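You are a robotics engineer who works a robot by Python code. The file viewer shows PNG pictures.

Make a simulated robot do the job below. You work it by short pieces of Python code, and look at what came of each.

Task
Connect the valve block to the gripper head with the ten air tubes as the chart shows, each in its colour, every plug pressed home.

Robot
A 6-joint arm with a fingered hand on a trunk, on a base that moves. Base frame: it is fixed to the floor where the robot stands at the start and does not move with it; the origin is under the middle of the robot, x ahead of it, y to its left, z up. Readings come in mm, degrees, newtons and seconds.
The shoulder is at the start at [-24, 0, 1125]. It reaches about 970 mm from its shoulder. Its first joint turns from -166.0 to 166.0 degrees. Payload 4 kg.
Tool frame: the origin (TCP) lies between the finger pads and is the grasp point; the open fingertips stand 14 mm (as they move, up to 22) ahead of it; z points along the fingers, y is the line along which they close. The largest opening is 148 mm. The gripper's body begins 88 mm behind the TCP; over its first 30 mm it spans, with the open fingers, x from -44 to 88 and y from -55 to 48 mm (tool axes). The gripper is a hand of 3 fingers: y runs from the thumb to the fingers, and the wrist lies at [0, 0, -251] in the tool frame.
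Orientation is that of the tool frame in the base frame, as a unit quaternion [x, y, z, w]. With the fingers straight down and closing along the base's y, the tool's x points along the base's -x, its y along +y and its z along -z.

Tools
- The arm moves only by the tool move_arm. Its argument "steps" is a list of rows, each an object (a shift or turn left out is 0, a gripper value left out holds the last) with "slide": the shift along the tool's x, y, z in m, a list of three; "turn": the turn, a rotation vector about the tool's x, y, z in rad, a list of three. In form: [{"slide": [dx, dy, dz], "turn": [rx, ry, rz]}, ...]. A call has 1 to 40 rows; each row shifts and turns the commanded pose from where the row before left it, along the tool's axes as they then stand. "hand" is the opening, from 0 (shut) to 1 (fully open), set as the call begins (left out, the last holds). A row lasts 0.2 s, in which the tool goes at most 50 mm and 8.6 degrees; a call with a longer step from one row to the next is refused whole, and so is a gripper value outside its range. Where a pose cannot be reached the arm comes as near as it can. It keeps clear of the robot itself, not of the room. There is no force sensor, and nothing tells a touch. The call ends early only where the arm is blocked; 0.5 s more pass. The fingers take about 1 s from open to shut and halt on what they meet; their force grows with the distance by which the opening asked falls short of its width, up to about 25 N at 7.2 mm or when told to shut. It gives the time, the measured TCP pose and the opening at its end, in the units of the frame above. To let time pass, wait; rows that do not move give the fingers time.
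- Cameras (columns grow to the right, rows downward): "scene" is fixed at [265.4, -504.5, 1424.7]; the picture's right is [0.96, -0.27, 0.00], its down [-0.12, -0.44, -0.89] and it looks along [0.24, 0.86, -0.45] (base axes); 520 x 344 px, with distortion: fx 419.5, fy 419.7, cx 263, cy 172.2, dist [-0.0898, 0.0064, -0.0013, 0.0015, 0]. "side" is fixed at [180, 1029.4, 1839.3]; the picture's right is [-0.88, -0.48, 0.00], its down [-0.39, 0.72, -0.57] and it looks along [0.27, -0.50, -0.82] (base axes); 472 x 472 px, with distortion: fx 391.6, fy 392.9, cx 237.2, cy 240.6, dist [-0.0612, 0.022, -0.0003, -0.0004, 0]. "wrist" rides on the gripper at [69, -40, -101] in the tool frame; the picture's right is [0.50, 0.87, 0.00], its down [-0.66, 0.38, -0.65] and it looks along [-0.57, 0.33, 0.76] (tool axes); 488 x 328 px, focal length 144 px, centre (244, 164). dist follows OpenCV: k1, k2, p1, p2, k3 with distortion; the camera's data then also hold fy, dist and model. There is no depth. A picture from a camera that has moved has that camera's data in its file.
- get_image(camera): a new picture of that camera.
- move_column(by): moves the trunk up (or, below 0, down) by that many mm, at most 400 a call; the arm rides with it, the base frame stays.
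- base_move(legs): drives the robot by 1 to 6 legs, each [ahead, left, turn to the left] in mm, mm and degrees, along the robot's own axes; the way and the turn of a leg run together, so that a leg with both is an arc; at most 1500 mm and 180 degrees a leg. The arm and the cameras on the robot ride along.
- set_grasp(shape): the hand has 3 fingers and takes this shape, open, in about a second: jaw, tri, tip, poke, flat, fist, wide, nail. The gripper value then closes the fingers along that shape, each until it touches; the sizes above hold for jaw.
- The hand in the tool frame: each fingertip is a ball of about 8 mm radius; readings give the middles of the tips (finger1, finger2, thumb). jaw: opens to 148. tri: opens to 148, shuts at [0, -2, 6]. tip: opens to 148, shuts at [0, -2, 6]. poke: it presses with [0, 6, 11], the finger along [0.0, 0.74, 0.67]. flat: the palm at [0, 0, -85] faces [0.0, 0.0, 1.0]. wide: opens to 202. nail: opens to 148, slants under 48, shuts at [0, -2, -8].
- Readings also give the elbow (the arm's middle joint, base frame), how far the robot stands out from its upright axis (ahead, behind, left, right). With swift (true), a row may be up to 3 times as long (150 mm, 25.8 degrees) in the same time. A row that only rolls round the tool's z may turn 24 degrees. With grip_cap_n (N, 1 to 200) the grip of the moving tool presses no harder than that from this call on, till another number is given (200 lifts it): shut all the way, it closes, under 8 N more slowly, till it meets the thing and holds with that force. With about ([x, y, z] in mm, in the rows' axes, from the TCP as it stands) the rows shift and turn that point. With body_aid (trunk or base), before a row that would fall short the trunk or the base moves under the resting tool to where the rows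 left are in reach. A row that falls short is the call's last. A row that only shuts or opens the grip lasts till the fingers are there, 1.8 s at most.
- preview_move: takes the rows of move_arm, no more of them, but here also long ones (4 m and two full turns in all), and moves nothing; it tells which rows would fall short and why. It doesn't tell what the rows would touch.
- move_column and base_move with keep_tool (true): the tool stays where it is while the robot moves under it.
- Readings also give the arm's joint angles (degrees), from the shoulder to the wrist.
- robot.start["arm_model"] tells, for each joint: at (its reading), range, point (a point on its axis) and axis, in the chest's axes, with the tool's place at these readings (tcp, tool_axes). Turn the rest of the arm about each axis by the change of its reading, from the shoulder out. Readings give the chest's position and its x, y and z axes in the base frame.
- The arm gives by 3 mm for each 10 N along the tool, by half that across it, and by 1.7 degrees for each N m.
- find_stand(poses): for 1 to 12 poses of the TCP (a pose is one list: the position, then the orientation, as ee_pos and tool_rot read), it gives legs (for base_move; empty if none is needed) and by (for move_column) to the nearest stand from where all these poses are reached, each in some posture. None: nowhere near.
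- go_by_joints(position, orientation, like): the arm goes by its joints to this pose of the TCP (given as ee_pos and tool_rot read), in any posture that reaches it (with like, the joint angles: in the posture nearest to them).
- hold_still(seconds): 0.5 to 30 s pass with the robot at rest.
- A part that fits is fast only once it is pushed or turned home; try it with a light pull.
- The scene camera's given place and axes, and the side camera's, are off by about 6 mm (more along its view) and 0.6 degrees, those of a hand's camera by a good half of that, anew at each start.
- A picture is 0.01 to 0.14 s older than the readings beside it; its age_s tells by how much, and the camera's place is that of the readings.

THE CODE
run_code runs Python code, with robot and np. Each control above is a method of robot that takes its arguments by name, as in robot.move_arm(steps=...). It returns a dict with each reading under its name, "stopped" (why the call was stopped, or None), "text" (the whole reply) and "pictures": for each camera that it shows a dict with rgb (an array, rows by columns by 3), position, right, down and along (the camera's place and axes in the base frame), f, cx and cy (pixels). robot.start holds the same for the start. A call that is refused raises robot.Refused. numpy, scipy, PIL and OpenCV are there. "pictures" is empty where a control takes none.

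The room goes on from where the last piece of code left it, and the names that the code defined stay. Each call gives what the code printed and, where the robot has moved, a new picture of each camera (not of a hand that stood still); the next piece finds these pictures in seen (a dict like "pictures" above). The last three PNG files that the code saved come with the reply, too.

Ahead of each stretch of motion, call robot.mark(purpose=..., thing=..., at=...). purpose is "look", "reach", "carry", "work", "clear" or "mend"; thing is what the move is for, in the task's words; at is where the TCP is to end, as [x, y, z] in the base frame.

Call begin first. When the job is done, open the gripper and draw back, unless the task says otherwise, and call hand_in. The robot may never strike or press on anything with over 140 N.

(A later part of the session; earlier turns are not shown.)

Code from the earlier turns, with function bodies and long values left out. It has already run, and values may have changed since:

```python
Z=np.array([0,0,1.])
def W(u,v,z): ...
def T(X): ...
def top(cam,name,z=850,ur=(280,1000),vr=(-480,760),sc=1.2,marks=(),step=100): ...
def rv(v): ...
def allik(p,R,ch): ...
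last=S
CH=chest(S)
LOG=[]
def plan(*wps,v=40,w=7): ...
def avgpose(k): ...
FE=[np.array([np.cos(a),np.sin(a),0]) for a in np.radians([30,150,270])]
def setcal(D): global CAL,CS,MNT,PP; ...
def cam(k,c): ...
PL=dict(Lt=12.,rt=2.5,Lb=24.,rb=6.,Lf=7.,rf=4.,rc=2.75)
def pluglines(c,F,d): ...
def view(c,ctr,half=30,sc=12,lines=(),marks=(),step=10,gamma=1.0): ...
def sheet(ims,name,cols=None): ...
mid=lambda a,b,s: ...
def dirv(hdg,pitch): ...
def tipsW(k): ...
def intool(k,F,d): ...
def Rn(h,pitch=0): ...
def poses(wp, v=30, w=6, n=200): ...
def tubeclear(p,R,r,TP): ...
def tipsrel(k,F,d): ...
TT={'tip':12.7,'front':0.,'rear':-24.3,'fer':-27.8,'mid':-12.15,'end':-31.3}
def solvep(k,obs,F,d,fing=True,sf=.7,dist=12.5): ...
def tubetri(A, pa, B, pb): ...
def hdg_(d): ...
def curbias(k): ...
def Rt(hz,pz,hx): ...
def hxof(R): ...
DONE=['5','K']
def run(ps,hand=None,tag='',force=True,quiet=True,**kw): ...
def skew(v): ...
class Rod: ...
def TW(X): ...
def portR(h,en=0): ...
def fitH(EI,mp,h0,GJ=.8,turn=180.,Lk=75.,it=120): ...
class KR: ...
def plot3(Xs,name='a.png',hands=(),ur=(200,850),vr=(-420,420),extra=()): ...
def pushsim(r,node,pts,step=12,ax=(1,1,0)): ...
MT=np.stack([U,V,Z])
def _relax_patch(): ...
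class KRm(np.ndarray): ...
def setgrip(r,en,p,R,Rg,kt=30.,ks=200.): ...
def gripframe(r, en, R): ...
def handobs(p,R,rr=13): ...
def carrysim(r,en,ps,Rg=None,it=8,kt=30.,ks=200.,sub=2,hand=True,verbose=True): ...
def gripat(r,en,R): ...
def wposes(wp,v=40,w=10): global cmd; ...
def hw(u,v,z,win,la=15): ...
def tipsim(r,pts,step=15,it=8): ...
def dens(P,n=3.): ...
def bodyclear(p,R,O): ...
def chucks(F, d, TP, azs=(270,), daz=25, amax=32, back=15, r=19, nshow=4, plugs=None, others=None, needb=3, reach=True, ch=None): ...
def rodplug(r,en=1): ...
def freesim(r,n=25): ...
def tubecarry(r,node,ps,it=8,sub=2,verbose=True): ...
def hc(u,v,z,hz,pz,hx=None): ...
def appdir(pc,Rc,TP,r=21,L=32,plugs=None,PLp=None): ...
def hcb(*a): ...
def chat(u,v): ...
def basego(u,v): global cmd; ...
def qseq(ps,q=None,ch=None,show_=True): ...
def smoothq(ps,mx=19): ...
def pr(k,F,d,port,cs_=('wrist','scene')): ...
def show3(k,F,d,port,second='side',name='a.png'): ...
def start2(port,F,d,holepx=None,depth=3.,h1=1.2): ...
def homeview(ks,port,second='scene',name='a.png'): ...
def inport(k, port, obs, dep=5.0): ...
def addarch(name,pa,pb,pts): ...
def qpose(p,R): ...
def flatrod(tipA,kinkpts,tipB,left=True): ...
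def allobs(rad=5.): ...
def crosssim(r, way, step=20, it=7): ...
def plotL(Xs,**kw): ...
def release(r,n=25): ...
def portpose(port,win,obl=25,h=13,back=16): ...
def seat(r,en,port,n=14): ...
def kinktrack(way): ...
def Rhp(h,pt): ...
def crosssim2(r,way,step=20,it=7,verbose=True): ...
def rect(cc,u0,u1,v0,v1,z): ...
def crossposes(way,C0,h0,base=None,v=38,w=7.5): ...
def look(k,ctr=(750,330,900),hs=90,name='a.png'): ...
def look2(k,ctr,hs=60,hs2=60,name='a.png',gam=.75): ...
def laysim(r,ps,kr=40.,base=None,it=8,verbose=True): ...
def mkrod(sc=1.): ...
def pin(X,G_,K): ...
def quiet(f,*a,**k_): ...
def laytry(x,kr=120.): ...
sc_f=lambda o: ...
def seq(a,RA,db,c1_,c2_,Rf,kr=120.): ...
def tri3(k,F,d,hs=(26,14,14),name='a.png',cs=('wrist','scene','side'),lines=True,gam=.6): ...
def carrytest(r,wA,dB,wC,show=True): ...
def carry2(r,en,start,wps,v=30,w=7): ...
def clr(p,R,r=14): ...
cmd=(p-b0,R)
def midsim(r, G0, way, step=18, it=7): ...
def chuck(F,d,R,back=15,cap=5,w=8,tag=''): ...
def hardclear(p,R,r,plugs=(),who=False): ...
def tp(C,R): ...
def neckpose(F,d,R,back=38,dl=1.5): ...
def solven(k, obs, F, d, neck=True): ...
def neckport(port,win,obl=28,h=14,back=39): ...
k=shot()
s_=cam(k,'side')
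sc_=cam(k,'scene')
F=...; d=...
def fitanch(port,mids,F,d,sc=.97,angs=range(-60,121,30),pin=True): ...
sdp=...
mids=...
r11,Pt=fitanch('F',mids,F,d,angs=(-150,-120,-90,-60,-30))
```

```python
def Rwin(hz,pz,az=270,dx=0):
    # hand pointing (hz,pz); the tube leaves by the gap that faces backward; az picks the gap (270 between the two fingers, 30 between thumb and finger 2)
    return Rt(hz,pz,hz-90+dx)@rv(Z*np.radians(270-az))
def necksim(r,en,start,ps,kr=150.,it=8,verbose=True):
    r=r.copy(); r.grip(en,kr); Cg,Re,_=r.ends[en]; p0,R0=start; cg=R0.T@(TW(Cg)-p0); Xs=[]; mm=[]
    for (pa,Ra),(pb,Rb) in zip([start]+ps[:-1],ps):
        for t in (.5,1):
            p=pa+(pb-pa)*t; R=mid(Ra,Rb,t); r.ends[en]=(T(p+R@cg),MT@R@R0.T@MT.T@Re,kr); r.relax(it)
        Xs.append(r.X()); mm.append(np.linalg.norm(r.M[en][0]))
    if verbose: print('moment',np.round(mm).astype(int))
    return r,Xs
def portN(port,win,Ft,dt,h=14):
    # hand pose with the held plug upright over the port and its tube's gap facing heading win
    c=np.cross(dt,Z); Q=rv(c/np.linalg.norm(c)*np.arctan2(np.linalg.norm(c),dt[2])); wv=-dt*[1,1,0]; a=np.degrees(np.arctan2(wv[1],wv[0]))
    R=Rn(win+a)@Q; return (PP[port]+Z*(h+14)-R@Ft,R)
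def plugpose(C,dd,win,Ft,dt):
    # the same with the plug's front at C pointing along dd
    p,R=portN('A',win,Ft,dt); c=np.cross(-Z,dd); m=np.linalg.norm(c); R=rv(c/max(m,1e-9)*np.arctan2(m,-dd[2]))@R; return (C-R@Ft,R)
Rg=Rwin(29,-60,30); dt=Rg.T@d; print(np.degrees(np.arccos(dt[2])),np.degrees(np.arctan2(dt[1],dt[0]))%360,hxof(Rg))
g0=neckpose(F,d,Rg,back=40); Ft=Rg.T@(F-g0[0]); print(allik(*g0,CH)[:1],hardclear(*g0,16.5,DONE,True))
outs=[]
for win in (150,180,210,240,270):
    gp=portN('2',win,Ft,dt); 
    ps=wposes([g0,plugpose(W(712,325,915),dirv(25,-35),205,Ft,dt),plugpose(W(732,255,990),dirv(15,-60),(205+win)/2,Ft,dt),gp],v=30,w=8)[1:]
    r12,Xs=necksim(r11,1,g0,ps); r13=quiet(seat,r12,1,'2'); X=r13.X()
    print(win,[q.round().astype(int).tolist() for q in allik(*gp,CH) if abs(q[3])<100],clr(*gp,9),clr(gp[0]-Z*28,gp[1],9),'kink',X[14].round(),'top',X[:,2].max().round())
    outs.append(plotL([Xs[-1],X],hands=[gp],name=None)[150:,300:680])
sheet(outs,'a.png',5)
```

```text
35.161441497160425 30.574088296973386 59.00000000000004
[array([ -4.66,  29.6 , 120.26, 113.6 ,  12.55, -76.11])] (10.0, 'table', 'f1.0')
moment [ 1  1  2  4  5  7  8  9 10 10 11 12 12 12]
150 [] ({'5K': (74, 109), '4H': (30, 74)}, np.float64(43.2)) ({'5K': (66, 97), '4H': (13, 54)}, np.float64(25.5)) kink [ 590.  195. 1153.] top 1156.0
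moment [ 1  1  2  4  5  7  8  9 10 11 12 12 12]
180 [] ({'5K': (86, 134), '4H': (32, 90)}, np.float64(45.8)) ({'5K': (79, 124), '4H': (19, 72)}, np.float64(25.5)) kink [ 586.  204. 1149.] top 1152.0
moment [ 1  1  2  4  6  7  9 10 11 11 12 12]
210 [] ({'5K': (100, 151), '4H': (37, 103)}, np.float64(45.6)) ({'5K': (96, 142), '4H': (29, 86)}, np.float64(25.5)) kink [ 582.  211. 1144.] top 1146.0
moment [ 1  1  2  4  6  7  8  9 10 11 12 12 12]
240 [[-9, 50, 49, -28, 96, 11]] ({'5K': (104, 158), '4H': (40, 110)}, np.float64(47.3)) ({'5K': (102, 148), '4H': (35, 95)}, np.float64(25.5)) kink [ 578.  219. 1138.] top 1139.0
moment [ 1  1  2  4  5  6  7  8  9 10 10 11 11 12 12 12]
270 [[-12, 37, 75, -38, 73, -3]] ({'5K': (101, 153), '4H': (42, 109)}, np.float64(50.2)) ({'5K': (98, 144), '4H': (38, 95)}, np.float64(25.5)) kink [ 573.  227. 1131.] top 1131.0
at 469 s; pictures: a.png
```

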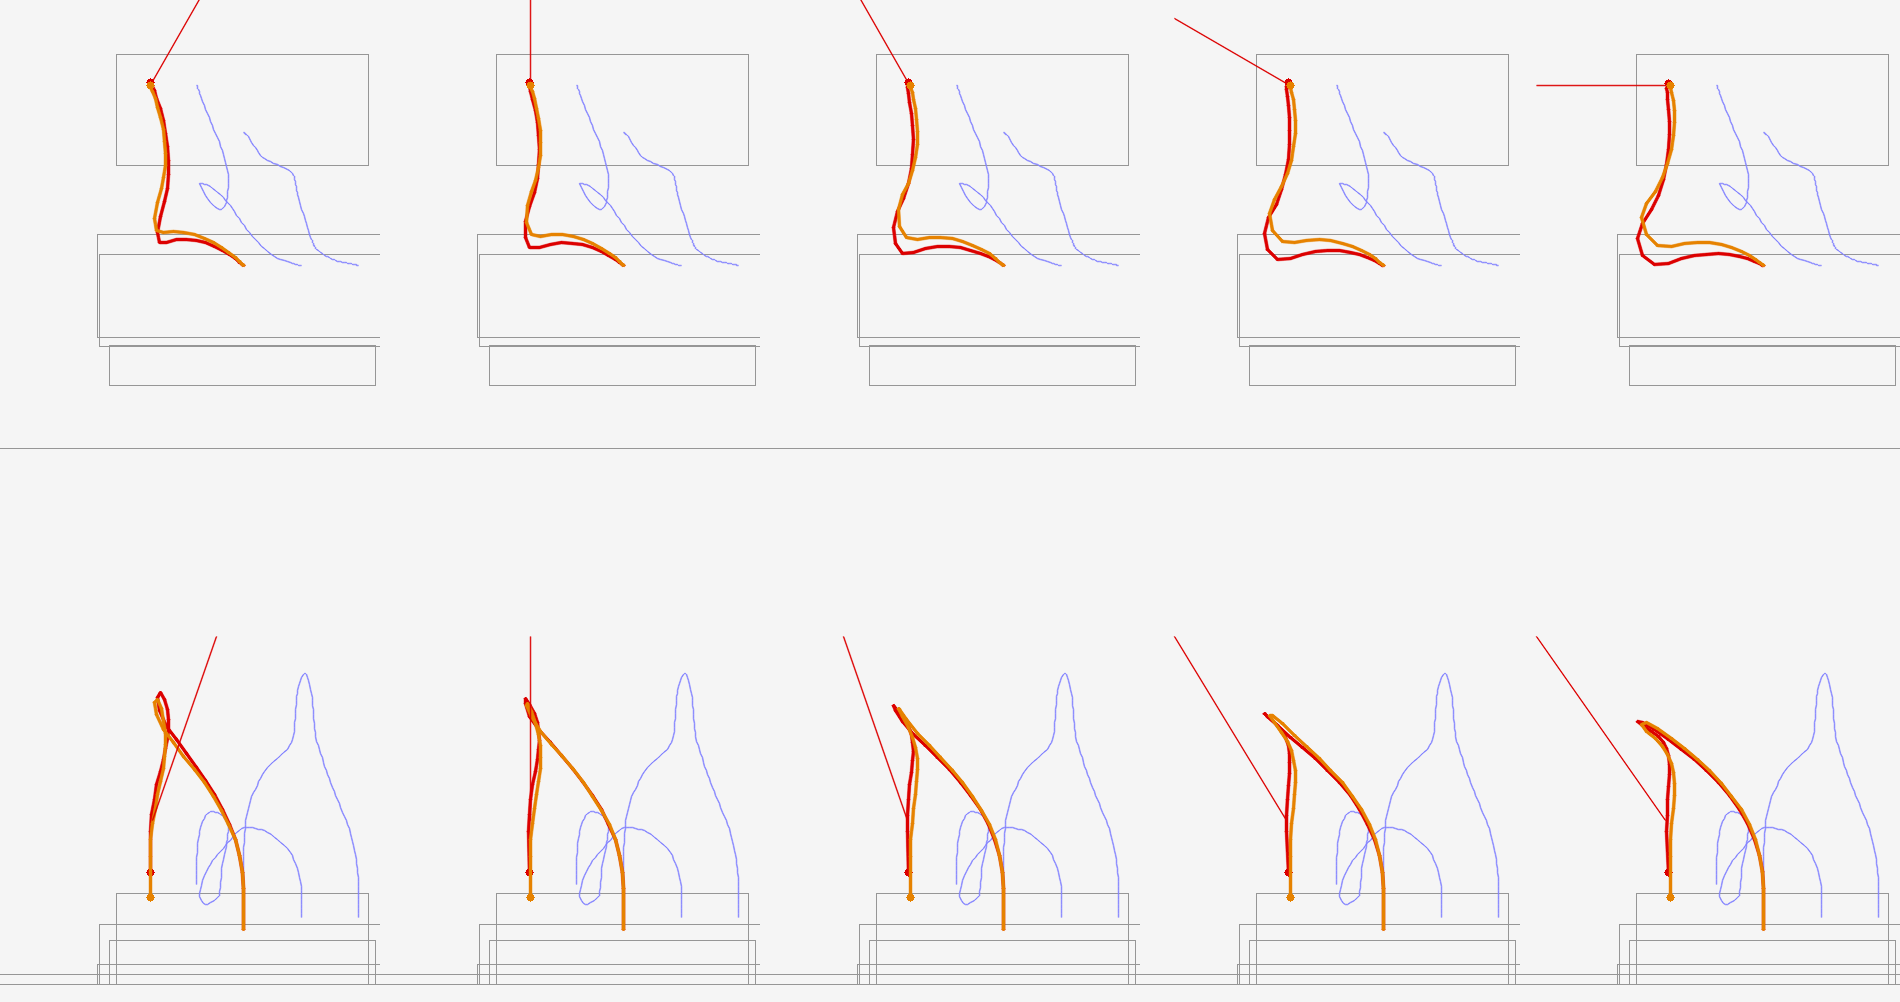

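```python
best=min(((abs((np.degrees(np.arctan2(*(Rwin(38,-60,30,dx).T@d)[1::-1]))-30+180)%360-180),dx) for dx in range(-40,41,2))); Rg=Rwin(38,-60,30,best[1]); dt=Rg.T@d; print(best,np.degrees(np.arccos(dt[2])),hxof(Rg))
TP=TW(dens(Pt[2:-1],4)); BI=curbias(k); print(T(BI))
def apdir(R,d):
    w_=d-(d@R[:,2])*R[:,2]; w_/=np.linalg.norm(w_); a=-R[:,2]*.8+w_*.3+Z*.15; return a/np.linalg.norm(a)
g0=neckpose(F,d,Rg,back=40); ap=apdir(Rg,d); hov=(g0[0]+ap*17-BI,Rg)
ps=smoothq(poses([(g0[0]+ap*70-BI+W(0,6,0),mid(cmd[1],Rg,.85)),hov],v=34,w=7)); qseq(ps)
print([int(hardclear(p+BI,R,21,DONE)) for p,R in ps]); print([int(min(tubeclear(p+BI,R,21,TP),bodyclear(p+BI,R,TP))) for p,R in ps])
k=run(ps,hand=26/148,tag='hoverNeck'); print(T(curbias(k))); tri3(k,F,d,hs=(30,16,14))
```

```text
(np.float64(0.6364346113182933), -14) 35.75773642237273 54.00000000000003
[ 3.95  0.62 -4.22]
j3 [90, 97, 103, 108, 113, 116, 117, 118, 119, 119]
j4 [1, 5, 10, 17, 27, 43, 53, 66, 81, 87]
j5 [66, 55, 45, 36, 28, 21, 19, 18, 17, 17]
j6 [29, 28, 26, 21, 12, -2, -12, -25, -39, -46]
[161, 133, 107, 83, 59, 35, 26, 23, 22, 18]
[183, 157, 131, 105, 79, 51, 37, 24, 11, 7]
t=471.1 stop: None TCP(uvz) [673.8  323.89 893.3 ] err(uvz) [ 4.98  2.33 -5.76] rot [-0.24 -0.14  0.08] w 25.4 [[17.7, 10.9, 5.8], [-17.7, 10.2, 6.5], [-0.4, -21.2, 5.7]] q [ -2.  28. 118.  88.  17. -47.]
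[ 5.03  0.88 -5.75]
wrist {'tip': (258.9, 113.0), 'front': (252.9, 120.7), 'rear': (241.2, 135.6), 'end': (237.5, 140.3)}
scene {'tip': (222.7, 169.0), 'front': (221.1, 169.0), 'rear': (218.2, 169.1), 'end': (217.3, 169.1)}
side {'tip': (214.2, 306.5), 'front': (218.2, 303.5), 'rear': (225.1, 298.3), 'end': (227.1, 296.8)}
at 471 s; pictures: scene, wrist, side, a.png
```

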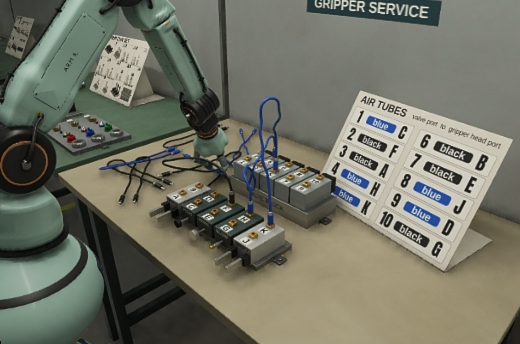

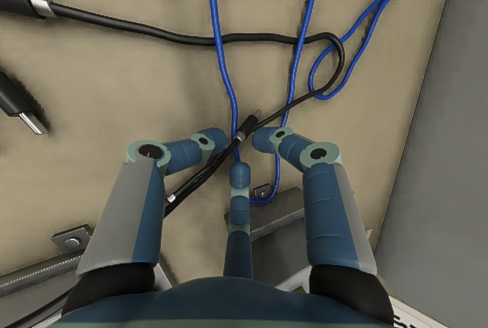

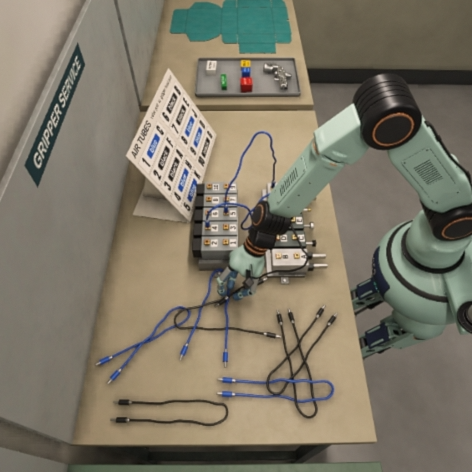

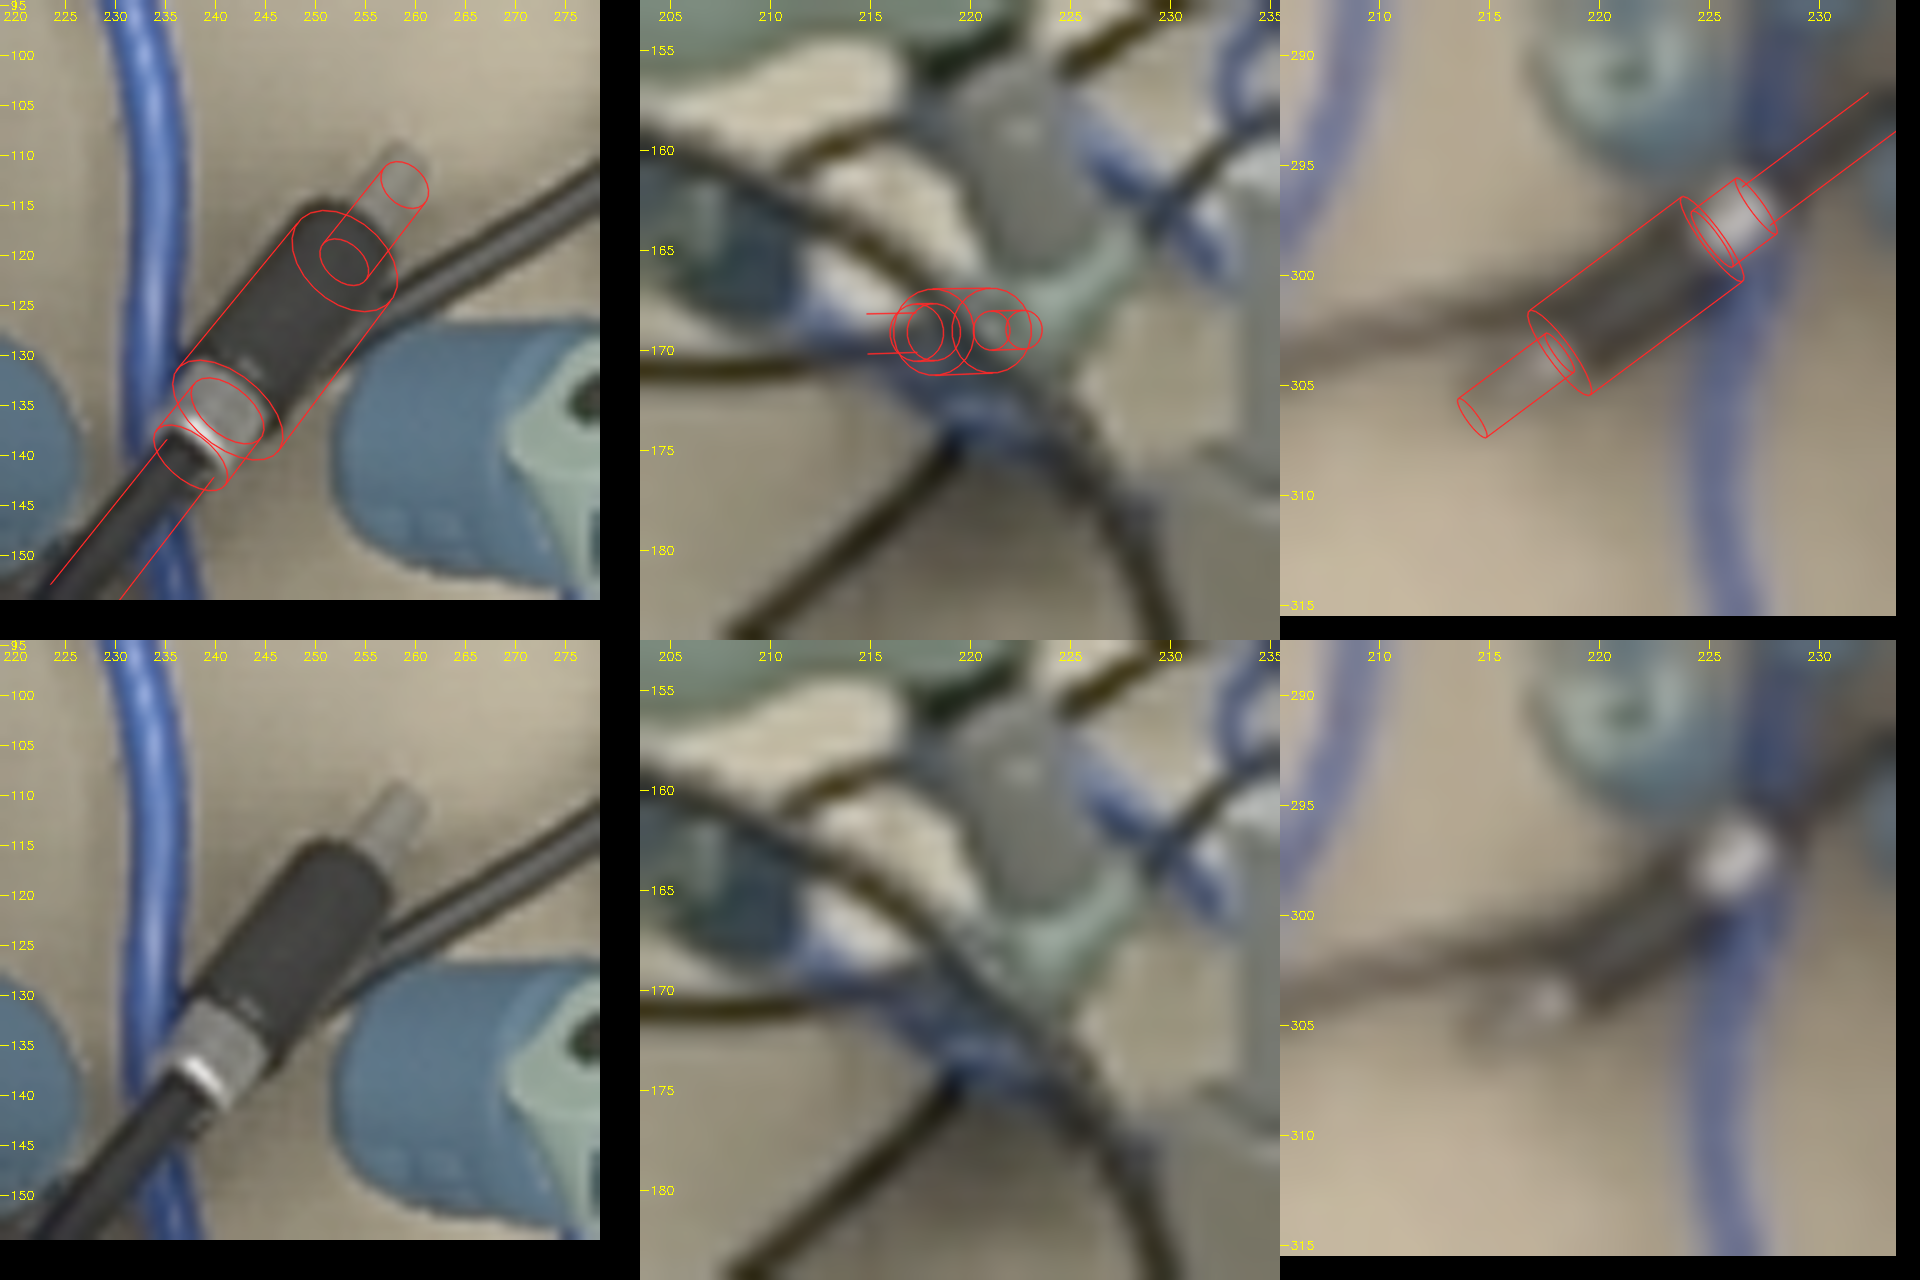

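```python
kp=k-1
F,d=solvep(k,[('wrist','tip',(258.8,111.3)),('wrist','front',(252.6,119.2)),('wrist','rear',(240.6,134.2)),('wrist','end',(236.9,138.9)),('side','tip',(214.3,305.8),.4),('side','front',(218.2,303.6),.4),('side','fer',(226.1,297.6),.3),((kp,'wrist'),'tip',(272,65.3)),((kp,'wrist'),'fer',(255.7,73.5))],F,d,fing=False)
print(T(F),hdg_(d),np.degrees(np.arcsin(d[2])),T(F+14*d),T(F-40*d))
PB=tubetri(cam(k,'wrist'),[(233.5,110),(234,128),(235.5,150)],cam(kp,'wrist'),[(260,50),(256,66),(252,78),(249,88),(246,98)])
g0=neckpose(F,d,Rg,back=40); print(T(g0[0]+np.array([e*16.5+6*Z for e in FE])@Rg.T).round(1))
```

```text
res [ 0.4  1.   0.5  0.6  0.6  0.5  0.4  0.5  0.3  2.1  0.5  0.3  0.9  0.7  0.7 -1.  -0.6 -1.6]
[706.29 344.94 857.16] 28.214393078153847 -24.915630630608046 [717.48 350.94 851.26] [674.33 327.79 874.01]
(233.5, 110) [683. 358. 868.] 0.1
(234, 128) [683. 341. 861.] 0.1
(235.5, 150) [679. 319. 864.] 0.0
[[688.9 333.6 882.7]
 [675.  312.8 869. ]
 [662.7 338.3 872.5]]
at 471 s; pictures: none, as the robot has not moved
```

```python
BI=curbias(k)
def neckgrip(F,d,R,back=39,w=17,cap=14,dp=0,tag=''):
    p,R=neckpose(F,d,R,back=back); p=p+dp; print(hardclear(p,R,8+w/2,DONE,True),T(p-BI-cmd[0]).round(1))
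    k=run(plan((p-BI,R),v=7),hand=w/148,tag='ontoNeck'+tag); tipsrel(k,F,d)
    k=run([cmd]*2,hand=0,tag='shutNeck'+tag,grip_cap_n=cap); tipsrel(k,F,d); return k
k=neckgrip(F,d,Rg,back=41,w=16); tri3(k,F,d,hs=(30,14),cs=('wrist','side'))
```

```text
(10.8, 'table', 'f1.0') [ -1.5   3.5 -13. ]
t=471.9 stop: None TCP(uvz) [672.4  325.48 881.3 ] err(uvz) [ 5.04  0.38 -4.8 ] rot [-0.11 -0.23  0.09] w 15.5 [[7.5, 4.4, 3.0], [-9.1, 6.0, 3.4], [-0.3, -9.6, 4.4]] q [ -2.  30. 119.  94.  17. -53.]
tips: dist to axis [10.7 10.6  7.5] along [-38.1 -45.6 -45.1]
t=472.8 stop: None TCP(uvz) [672.27 325.44 881.4 ] err(uvz) [ 4.91  0.35 -4.7 ] rot [-0.24 -0.14  0.08] w 11.2 [[2.7, 1.7, 1.1], [-7.9, 7.0, 2.9], [-0.4, -8.9, 4.4]] q [ -2.  30. 119.  94.  17. -53.]
tips: dist to axis [ 7.4 10.9  6.8] along [-42.9 -45.2 -45. ]
wrist {'tip': (265.8, 114.2), 'front': (259.6, 122.5), 'rear': (247.3, 138.7), 'end': (243.4, 143.9)}
side {'tip': (214.4, 306.7), 'front': (218.4, 303.7), 'rear': (225.4, 298.6), 'end': (227.4, 297.1)}
at 473 s; pictures: scene, wrist, side, a.png
```

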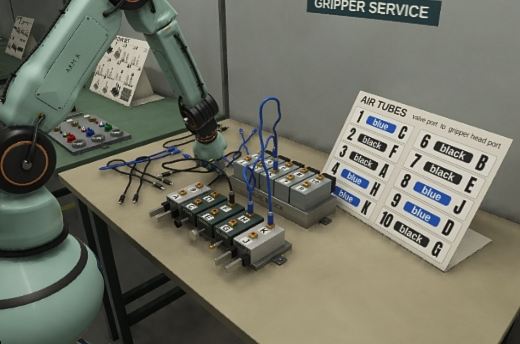

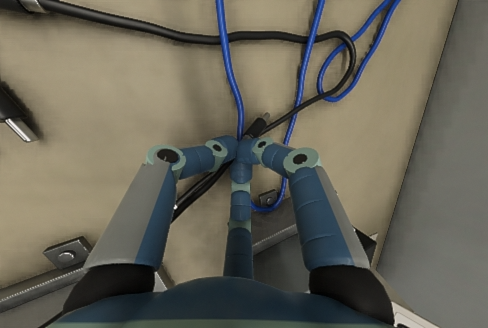

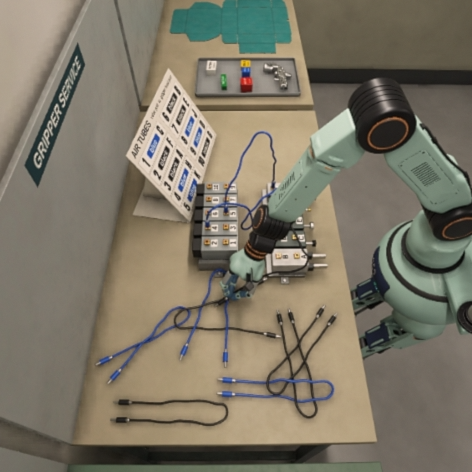

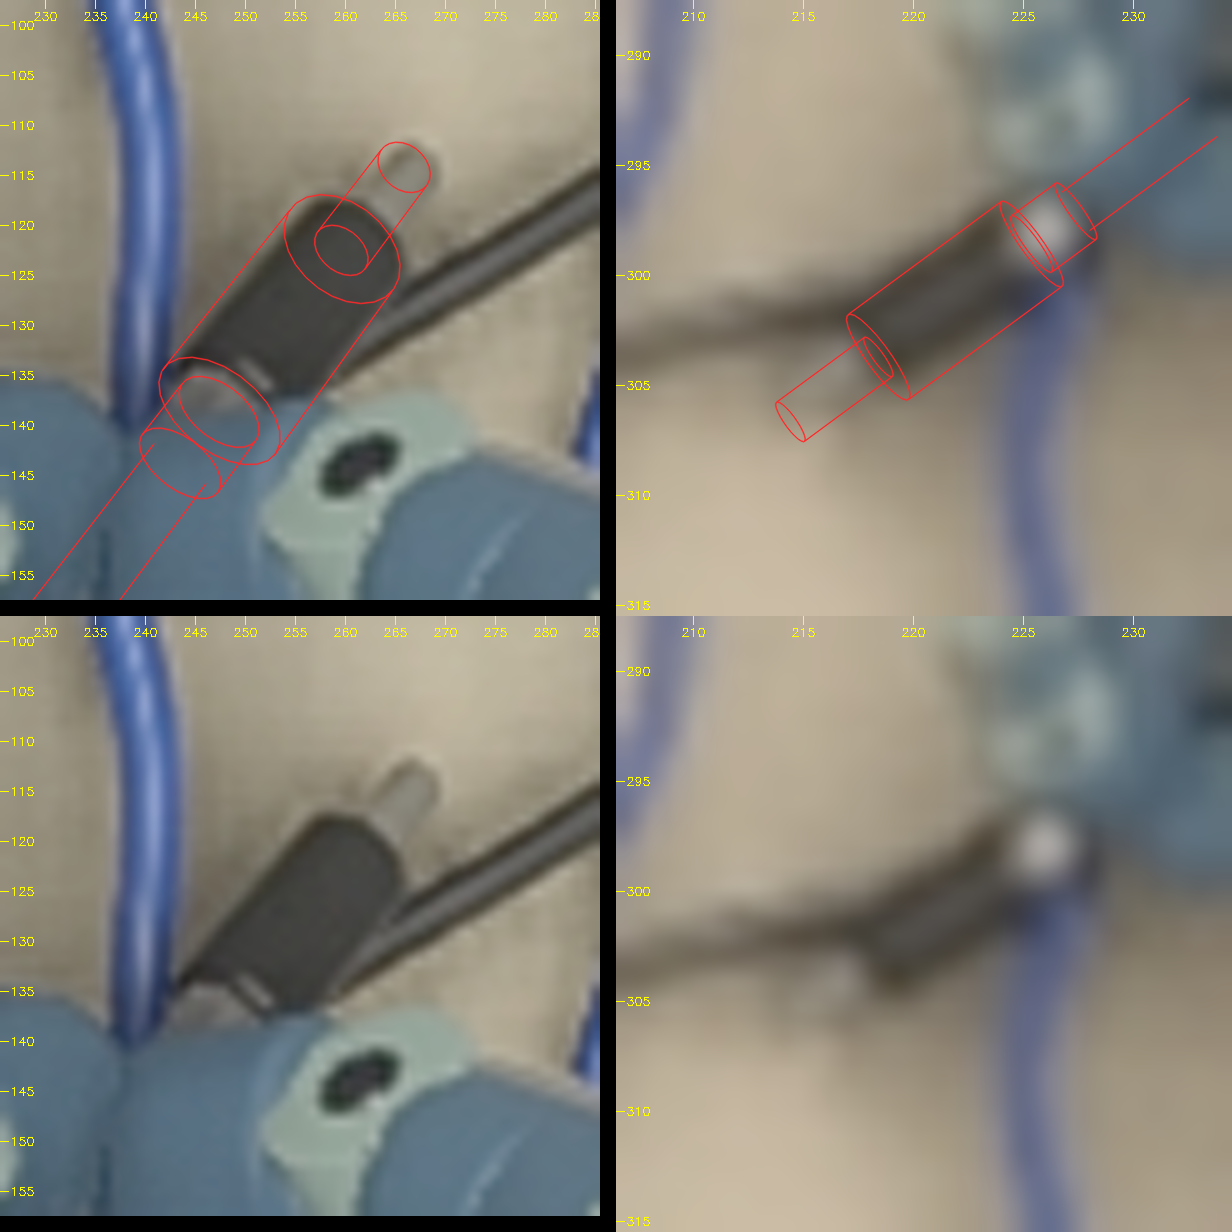

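```python
ims=[]
for kk in (k-1,k):
    cw=cam(kk,'wrist'); t=tipsW(kk); ims.append(view(cw,(235,158),40,12,[cw.proj(TW(dens(np.array([T(F-31*d),[655,315,880],[621,302,894]]),4)))],marks=[cw.proj(x) for x in t],gamma=.5))
    s_=cam(kk,'side'); ims.append(view(s_,(233,292),16,30,marks=[s_.proj(x) for x in t],gamma=.6,step=5))
sheet(ims,'a.png',2); print(LOG[k-1]['r']['text']); print(LOG[k]['r']['text'])
```

```text
time: 471.9
ee_pos: [427.1, 612.9, 881.3]
tool_rot: [0.721, 0.643, 0.235, -0.111]
grip_width: 15.5
shape: jaw
fingertips: [[7.5, 4.4, 3.0], [-9.1, 6.0, 3.4], [-0.3, -9.6, 4.4]]
joint angles: [-2.5, 29.9, 0.0, 118.6, 94.4, 16.6, -52.9]
elbow: [230.1, 405.6, 1398.1]
joints allow a turn about the tool's z of: [220.0, -120.0]
trunk travel left (down, up): [-275.0, 42.0]
robot x, y, heading: [31.2, 283.7, 28.6]
stands out: [544.0, 278.0, 364.0, 260.0]
chest position: [-16.9, 257.1, 1128.5]
chest axes: [[0.8669, 0.4807, -0.1322], [-0.485, 0.8745, 0.0], [0.1157, 0.0641, 0.9912]]
time: 472.8
ee_pos: [427.0, 612.8, 881.4]
tool_rot: [0.721, 0.643, 0.234, -0.11]
grip_width: 11.2
shape: jaw
fingertips: [[2.7, 1.7, 1.1], [-7.9, 7.0, 2.9], [-0.4, -8.9, 4.4]]
joint angles: [-2.5, 29.9, 0.0, 118.6, 94.4, 16.6, -52.9]
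elbow: [230.1, 405.6, 1398.1]
joints allow a turn about the tool's z of: [220.0, -120.0]
trunk travel left (down, up): [-275.0, 42.0]
robot x, y, heading: [31.2, 283.7, 28.6]
stands out: [542.0, 278.0, 364.0, 260.0]
chest position: [-16.9, 257.1, 1128.5]
chest axes: [[0.8669, 0.4807, -0.1322], [-0.485, 0.8745, 0.0], [0.1156, 0.0641, 0.9912]]
at 473 s; pictures: a.png
```

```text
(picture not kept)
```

```python
k=run([cmd]*2,hand=19/148,tag='reopen'); BI=curbias(k)
p,R=neckpose(F,d,Rg,back=43,dl=-.5); print(T(p-BI-cmd[0]).round(1))
k=run(plan((p-BI,R),v=7),tag='ontoNeck'); tipsrel(k,F,d)
k=run([cmd]*2,hand=0,tag='shutNeck',grip_cap_n=14); tipsrel(k,F,d); tri3(k,F,d,hs=(30,14),cs=('wrist','side'))
```

```text
t=473.9 stop: None TCP(uvz) [672.27 325.44 881.4 ] err(uvz) [ 4.91  0.35 -4.7 ] rot [-0.11 -0.23  0.09] w 17.4 [[15.8, 9.4, 5.9], [-14.7, 9.1, 6.2], [-0.4, -17.8, 6.9]] q [ -2.  30. 119.  94.  17. -53.]
[-3.3 -0.6 -1. ]
t=474.4 stop: None TCP(uvz) [670.26 325.53 879.4 ] err(uvz) [ 6.16  1.06 -5.72] rot [-0.11 -0.23  0.09] w 17.5 [[15.8, 9.4, 5.9], [-14.7, 9.1, 6.2], [-0.1, -16.8, 5.4]] q [ -2.  30. 119.  96.  17. -55.]
tips: dist to axis [14.5 16.7 16.3] along [-31.8 -46.8 -48. ]
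t=475.8 stop: None TCP(uvz) [670.21 325.45 879.5 ] err(uvz) [ 6.11  0.97 -5.62] rot [-0.11 -0.23  0.09] w 0.1 [[4.5, 2.5, 7.3], [-7.4, 6.4, 7.8], [0.3, -8.7, 7.1]] q [ -2.  30. 119.  96.  17. -54.]
tips: dist to axis [2.9 9.9 9.1] along [-38.4 -42.7 -44. ]
wrist {'tip': (268.8, 113.7), 'front': (262.6, 122.0), 'rear': (250.6, 138.2), 'end': (246.8, 143.4)}
side {'tip': (214.4, 306.7), 'front': (218.4, 303.7), 'rear': (225.4, 298.6), 'end': (227.4, 297.1)}
at 476 s; pictures: scene, wrist, side, a.png
```

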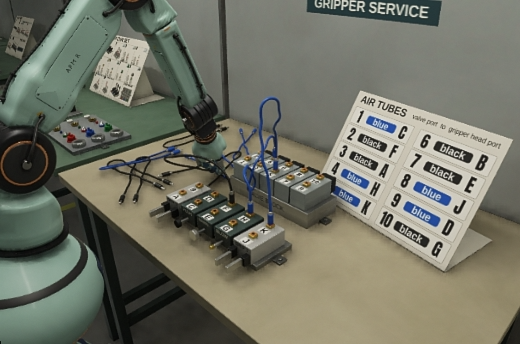

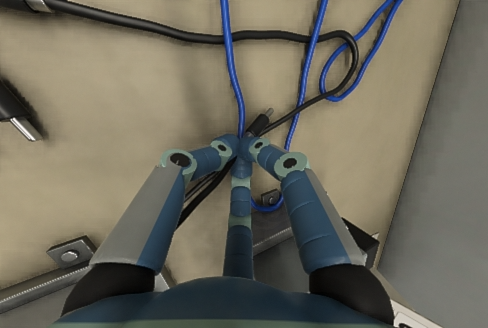

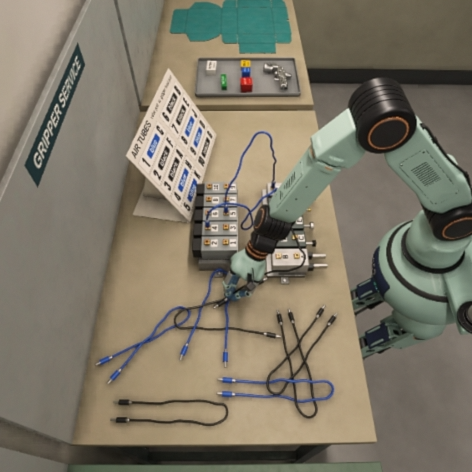

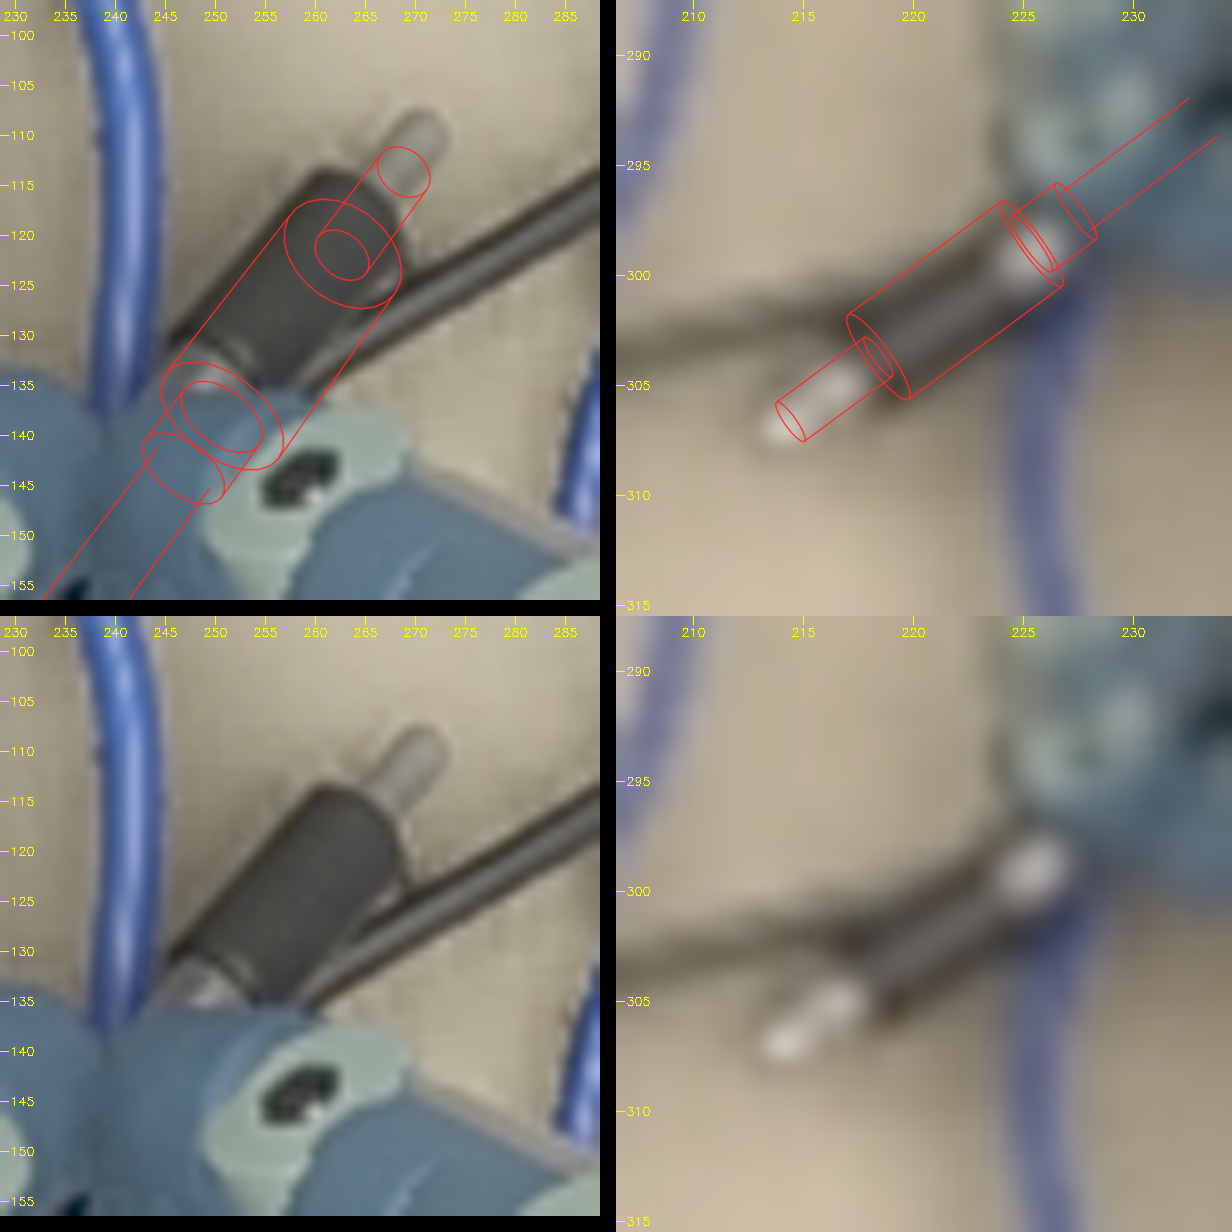

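```python
import inspect
k=len(LOG)-1
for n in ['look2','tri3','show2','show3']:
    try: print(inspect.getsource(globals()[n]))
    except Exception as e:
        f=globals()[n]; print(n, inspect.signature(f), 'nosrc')
k=len(LOG)-1
print(TT,PL)
F2,d2=solven(k,[('wrist','tip',(270.7,110.2)),('wrist','front',(263.5,118.8)),('wrist','rear',(250,134.5)),('side','tip',(214.2,306.8),.6),('side','fer',(225.4,298.8),.6)],F,d)
print(T(F2),hdg_(d2),np.degrees(np.arcsin(d2[2]))); Ft,dt=intool(k,F2,d2)
cc=cam(k,'wrist')
sheet([view(cc,(250,140),70,7,pluglines(cc,F2,d2),gamma=.7),view(cam(k,'side'),cam(k,'side').proj(F2),49,10,pluglines(cam(k,'side'),F2,d2),gamma=.7)],'a.png',2)
top(cam(k,'side'),'b.png');
```

```text
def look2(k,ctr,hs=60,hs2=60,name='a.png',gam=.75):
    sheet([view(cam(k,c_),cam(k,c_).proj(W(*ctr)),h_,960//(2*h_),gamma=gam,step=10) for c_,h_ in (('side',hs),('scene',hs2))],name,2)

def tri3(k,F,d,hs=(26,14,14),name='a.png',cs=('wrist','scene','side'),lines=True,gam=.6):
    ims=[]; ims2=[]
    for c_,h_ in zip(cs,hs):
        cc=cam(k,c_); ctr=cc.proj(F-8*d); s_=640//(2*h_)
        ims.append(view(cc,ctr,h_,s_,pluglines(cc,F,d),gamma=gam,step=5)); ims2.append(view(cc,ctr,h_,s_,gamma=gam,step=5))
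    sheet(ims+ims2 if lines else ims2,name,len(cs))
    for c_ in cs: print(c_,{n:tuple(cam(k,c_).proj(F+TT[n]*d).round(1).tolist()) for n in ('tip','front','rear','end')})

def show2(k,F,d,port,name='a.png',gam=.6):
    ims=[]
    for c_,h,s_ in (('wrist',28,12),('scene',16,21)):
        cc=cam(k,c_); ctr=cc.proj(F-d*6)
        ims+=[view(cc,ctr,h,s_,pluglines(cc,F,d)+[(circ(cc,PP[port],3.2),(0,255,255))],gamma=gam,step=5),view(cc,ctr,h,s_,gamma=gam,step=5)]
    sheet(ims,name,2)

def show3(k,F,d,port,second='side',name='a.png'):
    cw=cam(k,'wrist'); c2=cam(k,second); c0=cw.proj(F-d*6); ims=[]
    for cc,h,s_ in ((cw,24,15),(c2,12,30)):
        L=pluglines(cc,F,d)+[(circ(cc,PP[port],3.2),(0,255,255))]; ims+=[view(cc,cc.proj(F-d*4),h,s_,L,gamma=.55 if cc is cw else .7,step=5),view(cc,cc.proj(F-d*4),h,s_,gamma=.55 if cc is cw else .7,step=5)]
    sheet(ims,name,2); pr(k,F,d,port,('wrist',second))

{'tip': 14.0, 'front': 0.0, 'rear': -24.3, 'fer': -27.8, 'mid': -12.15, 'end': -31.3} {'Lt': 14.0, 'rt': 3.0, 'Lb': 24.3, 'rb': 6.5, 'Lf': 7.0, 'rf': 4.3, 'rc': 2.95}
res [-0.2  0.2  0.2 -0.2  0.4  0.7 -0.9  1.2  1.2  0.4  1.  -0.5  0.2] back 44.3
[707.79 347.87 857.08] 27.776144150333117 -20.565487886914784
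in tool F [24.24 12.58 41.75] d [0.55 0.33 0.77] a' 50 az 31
at 476 s; pictures: a.png, b.png
```

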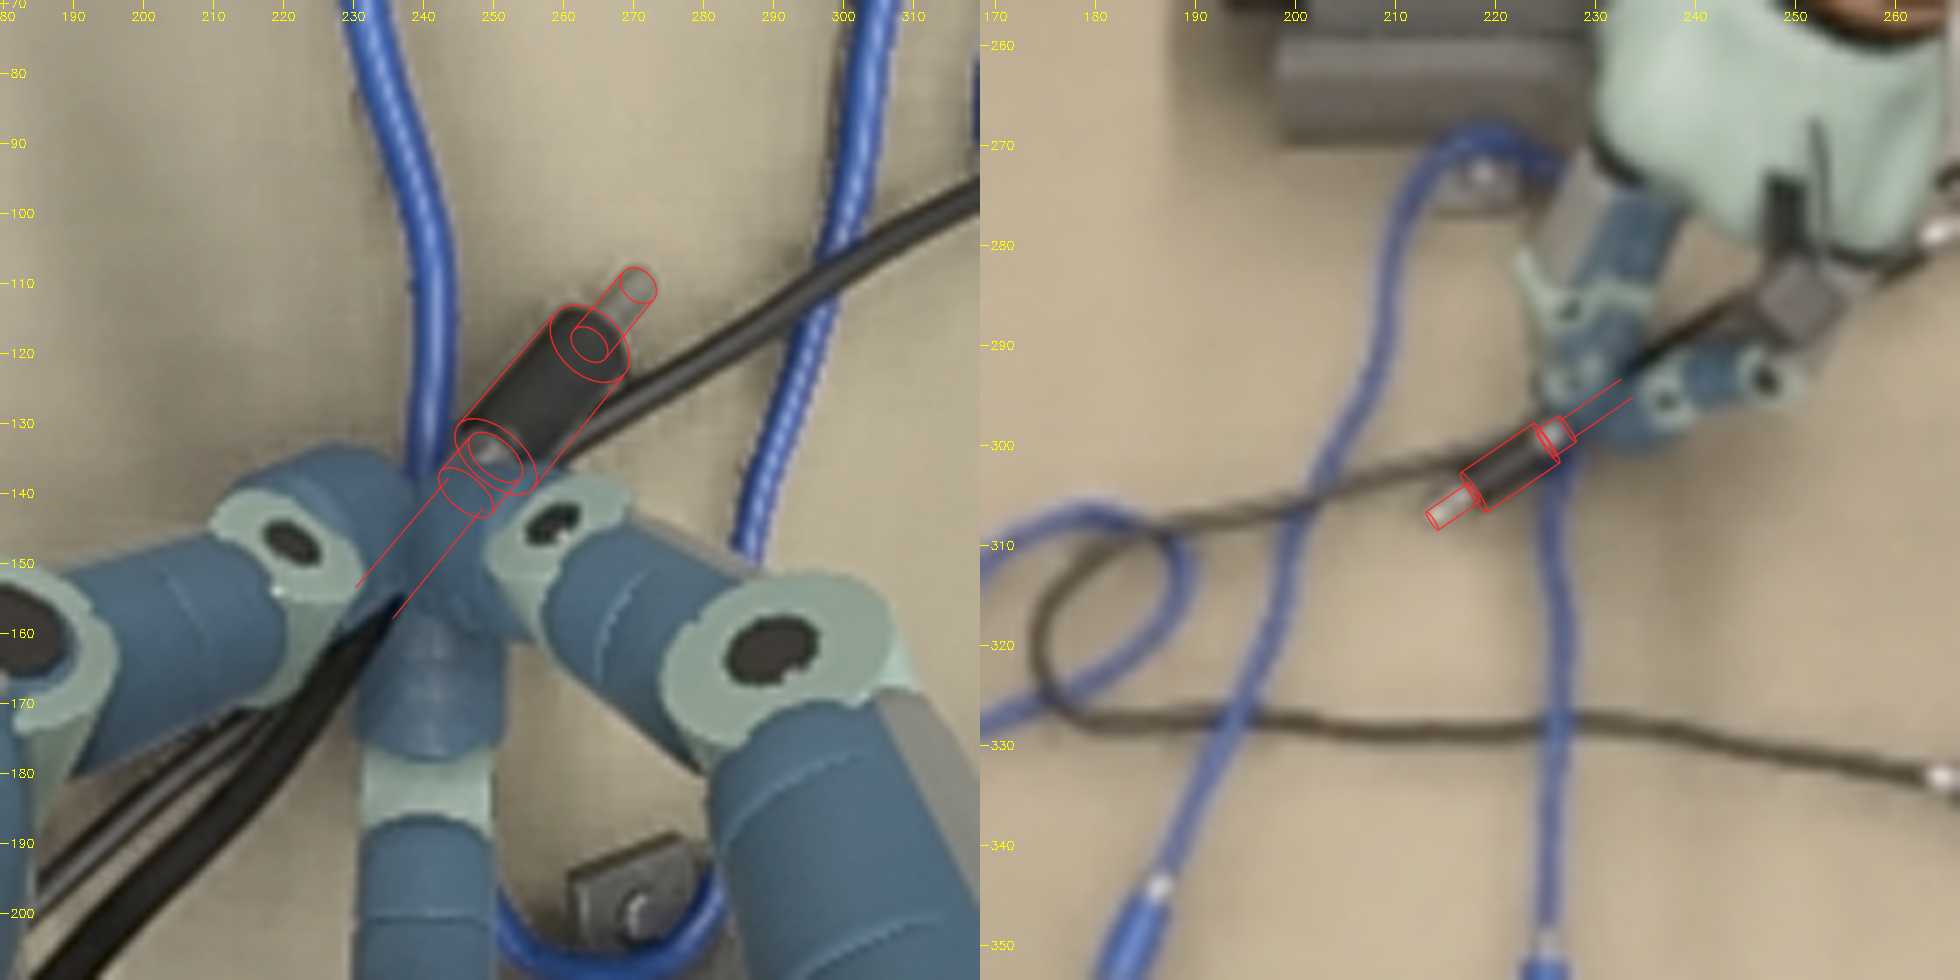

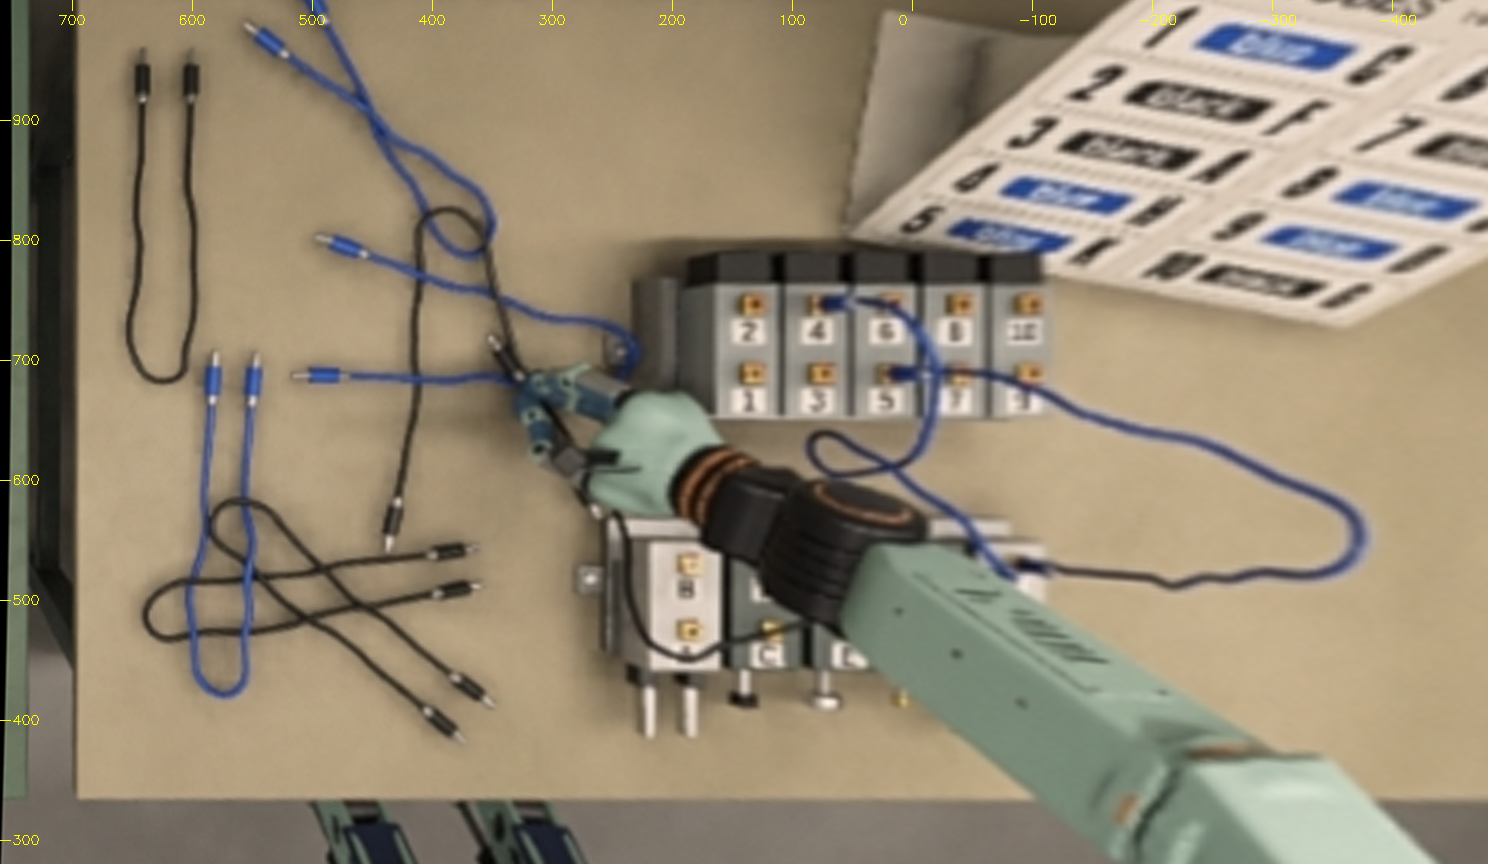

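```python
robot.mark(purpose='carry',thing='second plug of the black tube to valve port 2',at=[float(x) for x in PP['2']+Z*65])
p,R=cmd
ps=[(p+Z*t,R) for t in (4,12,24,38)]
print(qseq(ps,show_=False))
k=run(smoothq(ps),tag='lift2')
F,d=avgpose(k)[0]+avgpose(k)[1]@Ft,avgpose(k)[1]@dt
tri3(k,F,d,(30,16,16))
print(last['fingertips'],last['grip_width'])
```

```text
[[ -2.32  28.12 120.26  93.24  16.83 -51.69]
 [ -2.33  27.02 120.32  89.78  16.8  -48.07]
 [ -2.34  25.39 120.34  84.49  16.88 -42.54]
 [ -2.35  23.52 120.29  78.3   17.16 -36.06]]
t=477.2 stop: None TCP(uvz) [666.94 326.36 920.  ] err(uvz) [ 2.85  1.89 -3.12] rot [-0.18 -0.25 -0.01] w 0.1 [[3.1, 2.8, 6.1], [-7.4, 6.0, 8.3], [0.3, -8.7, 7.1]] q [ -3.  24. 120.  80.  17. -38.]
wrist {'tip': (270.6, 110.3), 'front': (263.6, 118.7), 'rear': (250.2, 134.8), 'end': (246.0, 139.9)}
scene {'tip': (220.8, 156.2), 'front': (219.0, 156.4), 'rear': (215.9, 156.9), 'end': (215.0, 157.0)}
side {'tip': (213.7, 301.4), 'front': (218.0, 298.5), 'rear': (225.5, 293.4), 'end': (227.7, 291.9)}
[[3.1, 2.8, 6.1], [-7.4, 6.0, 8.3], [0.3, -8.7, 7.1]] 0.1
at 477 s; pictures: scene, wrist, side, a.png
```

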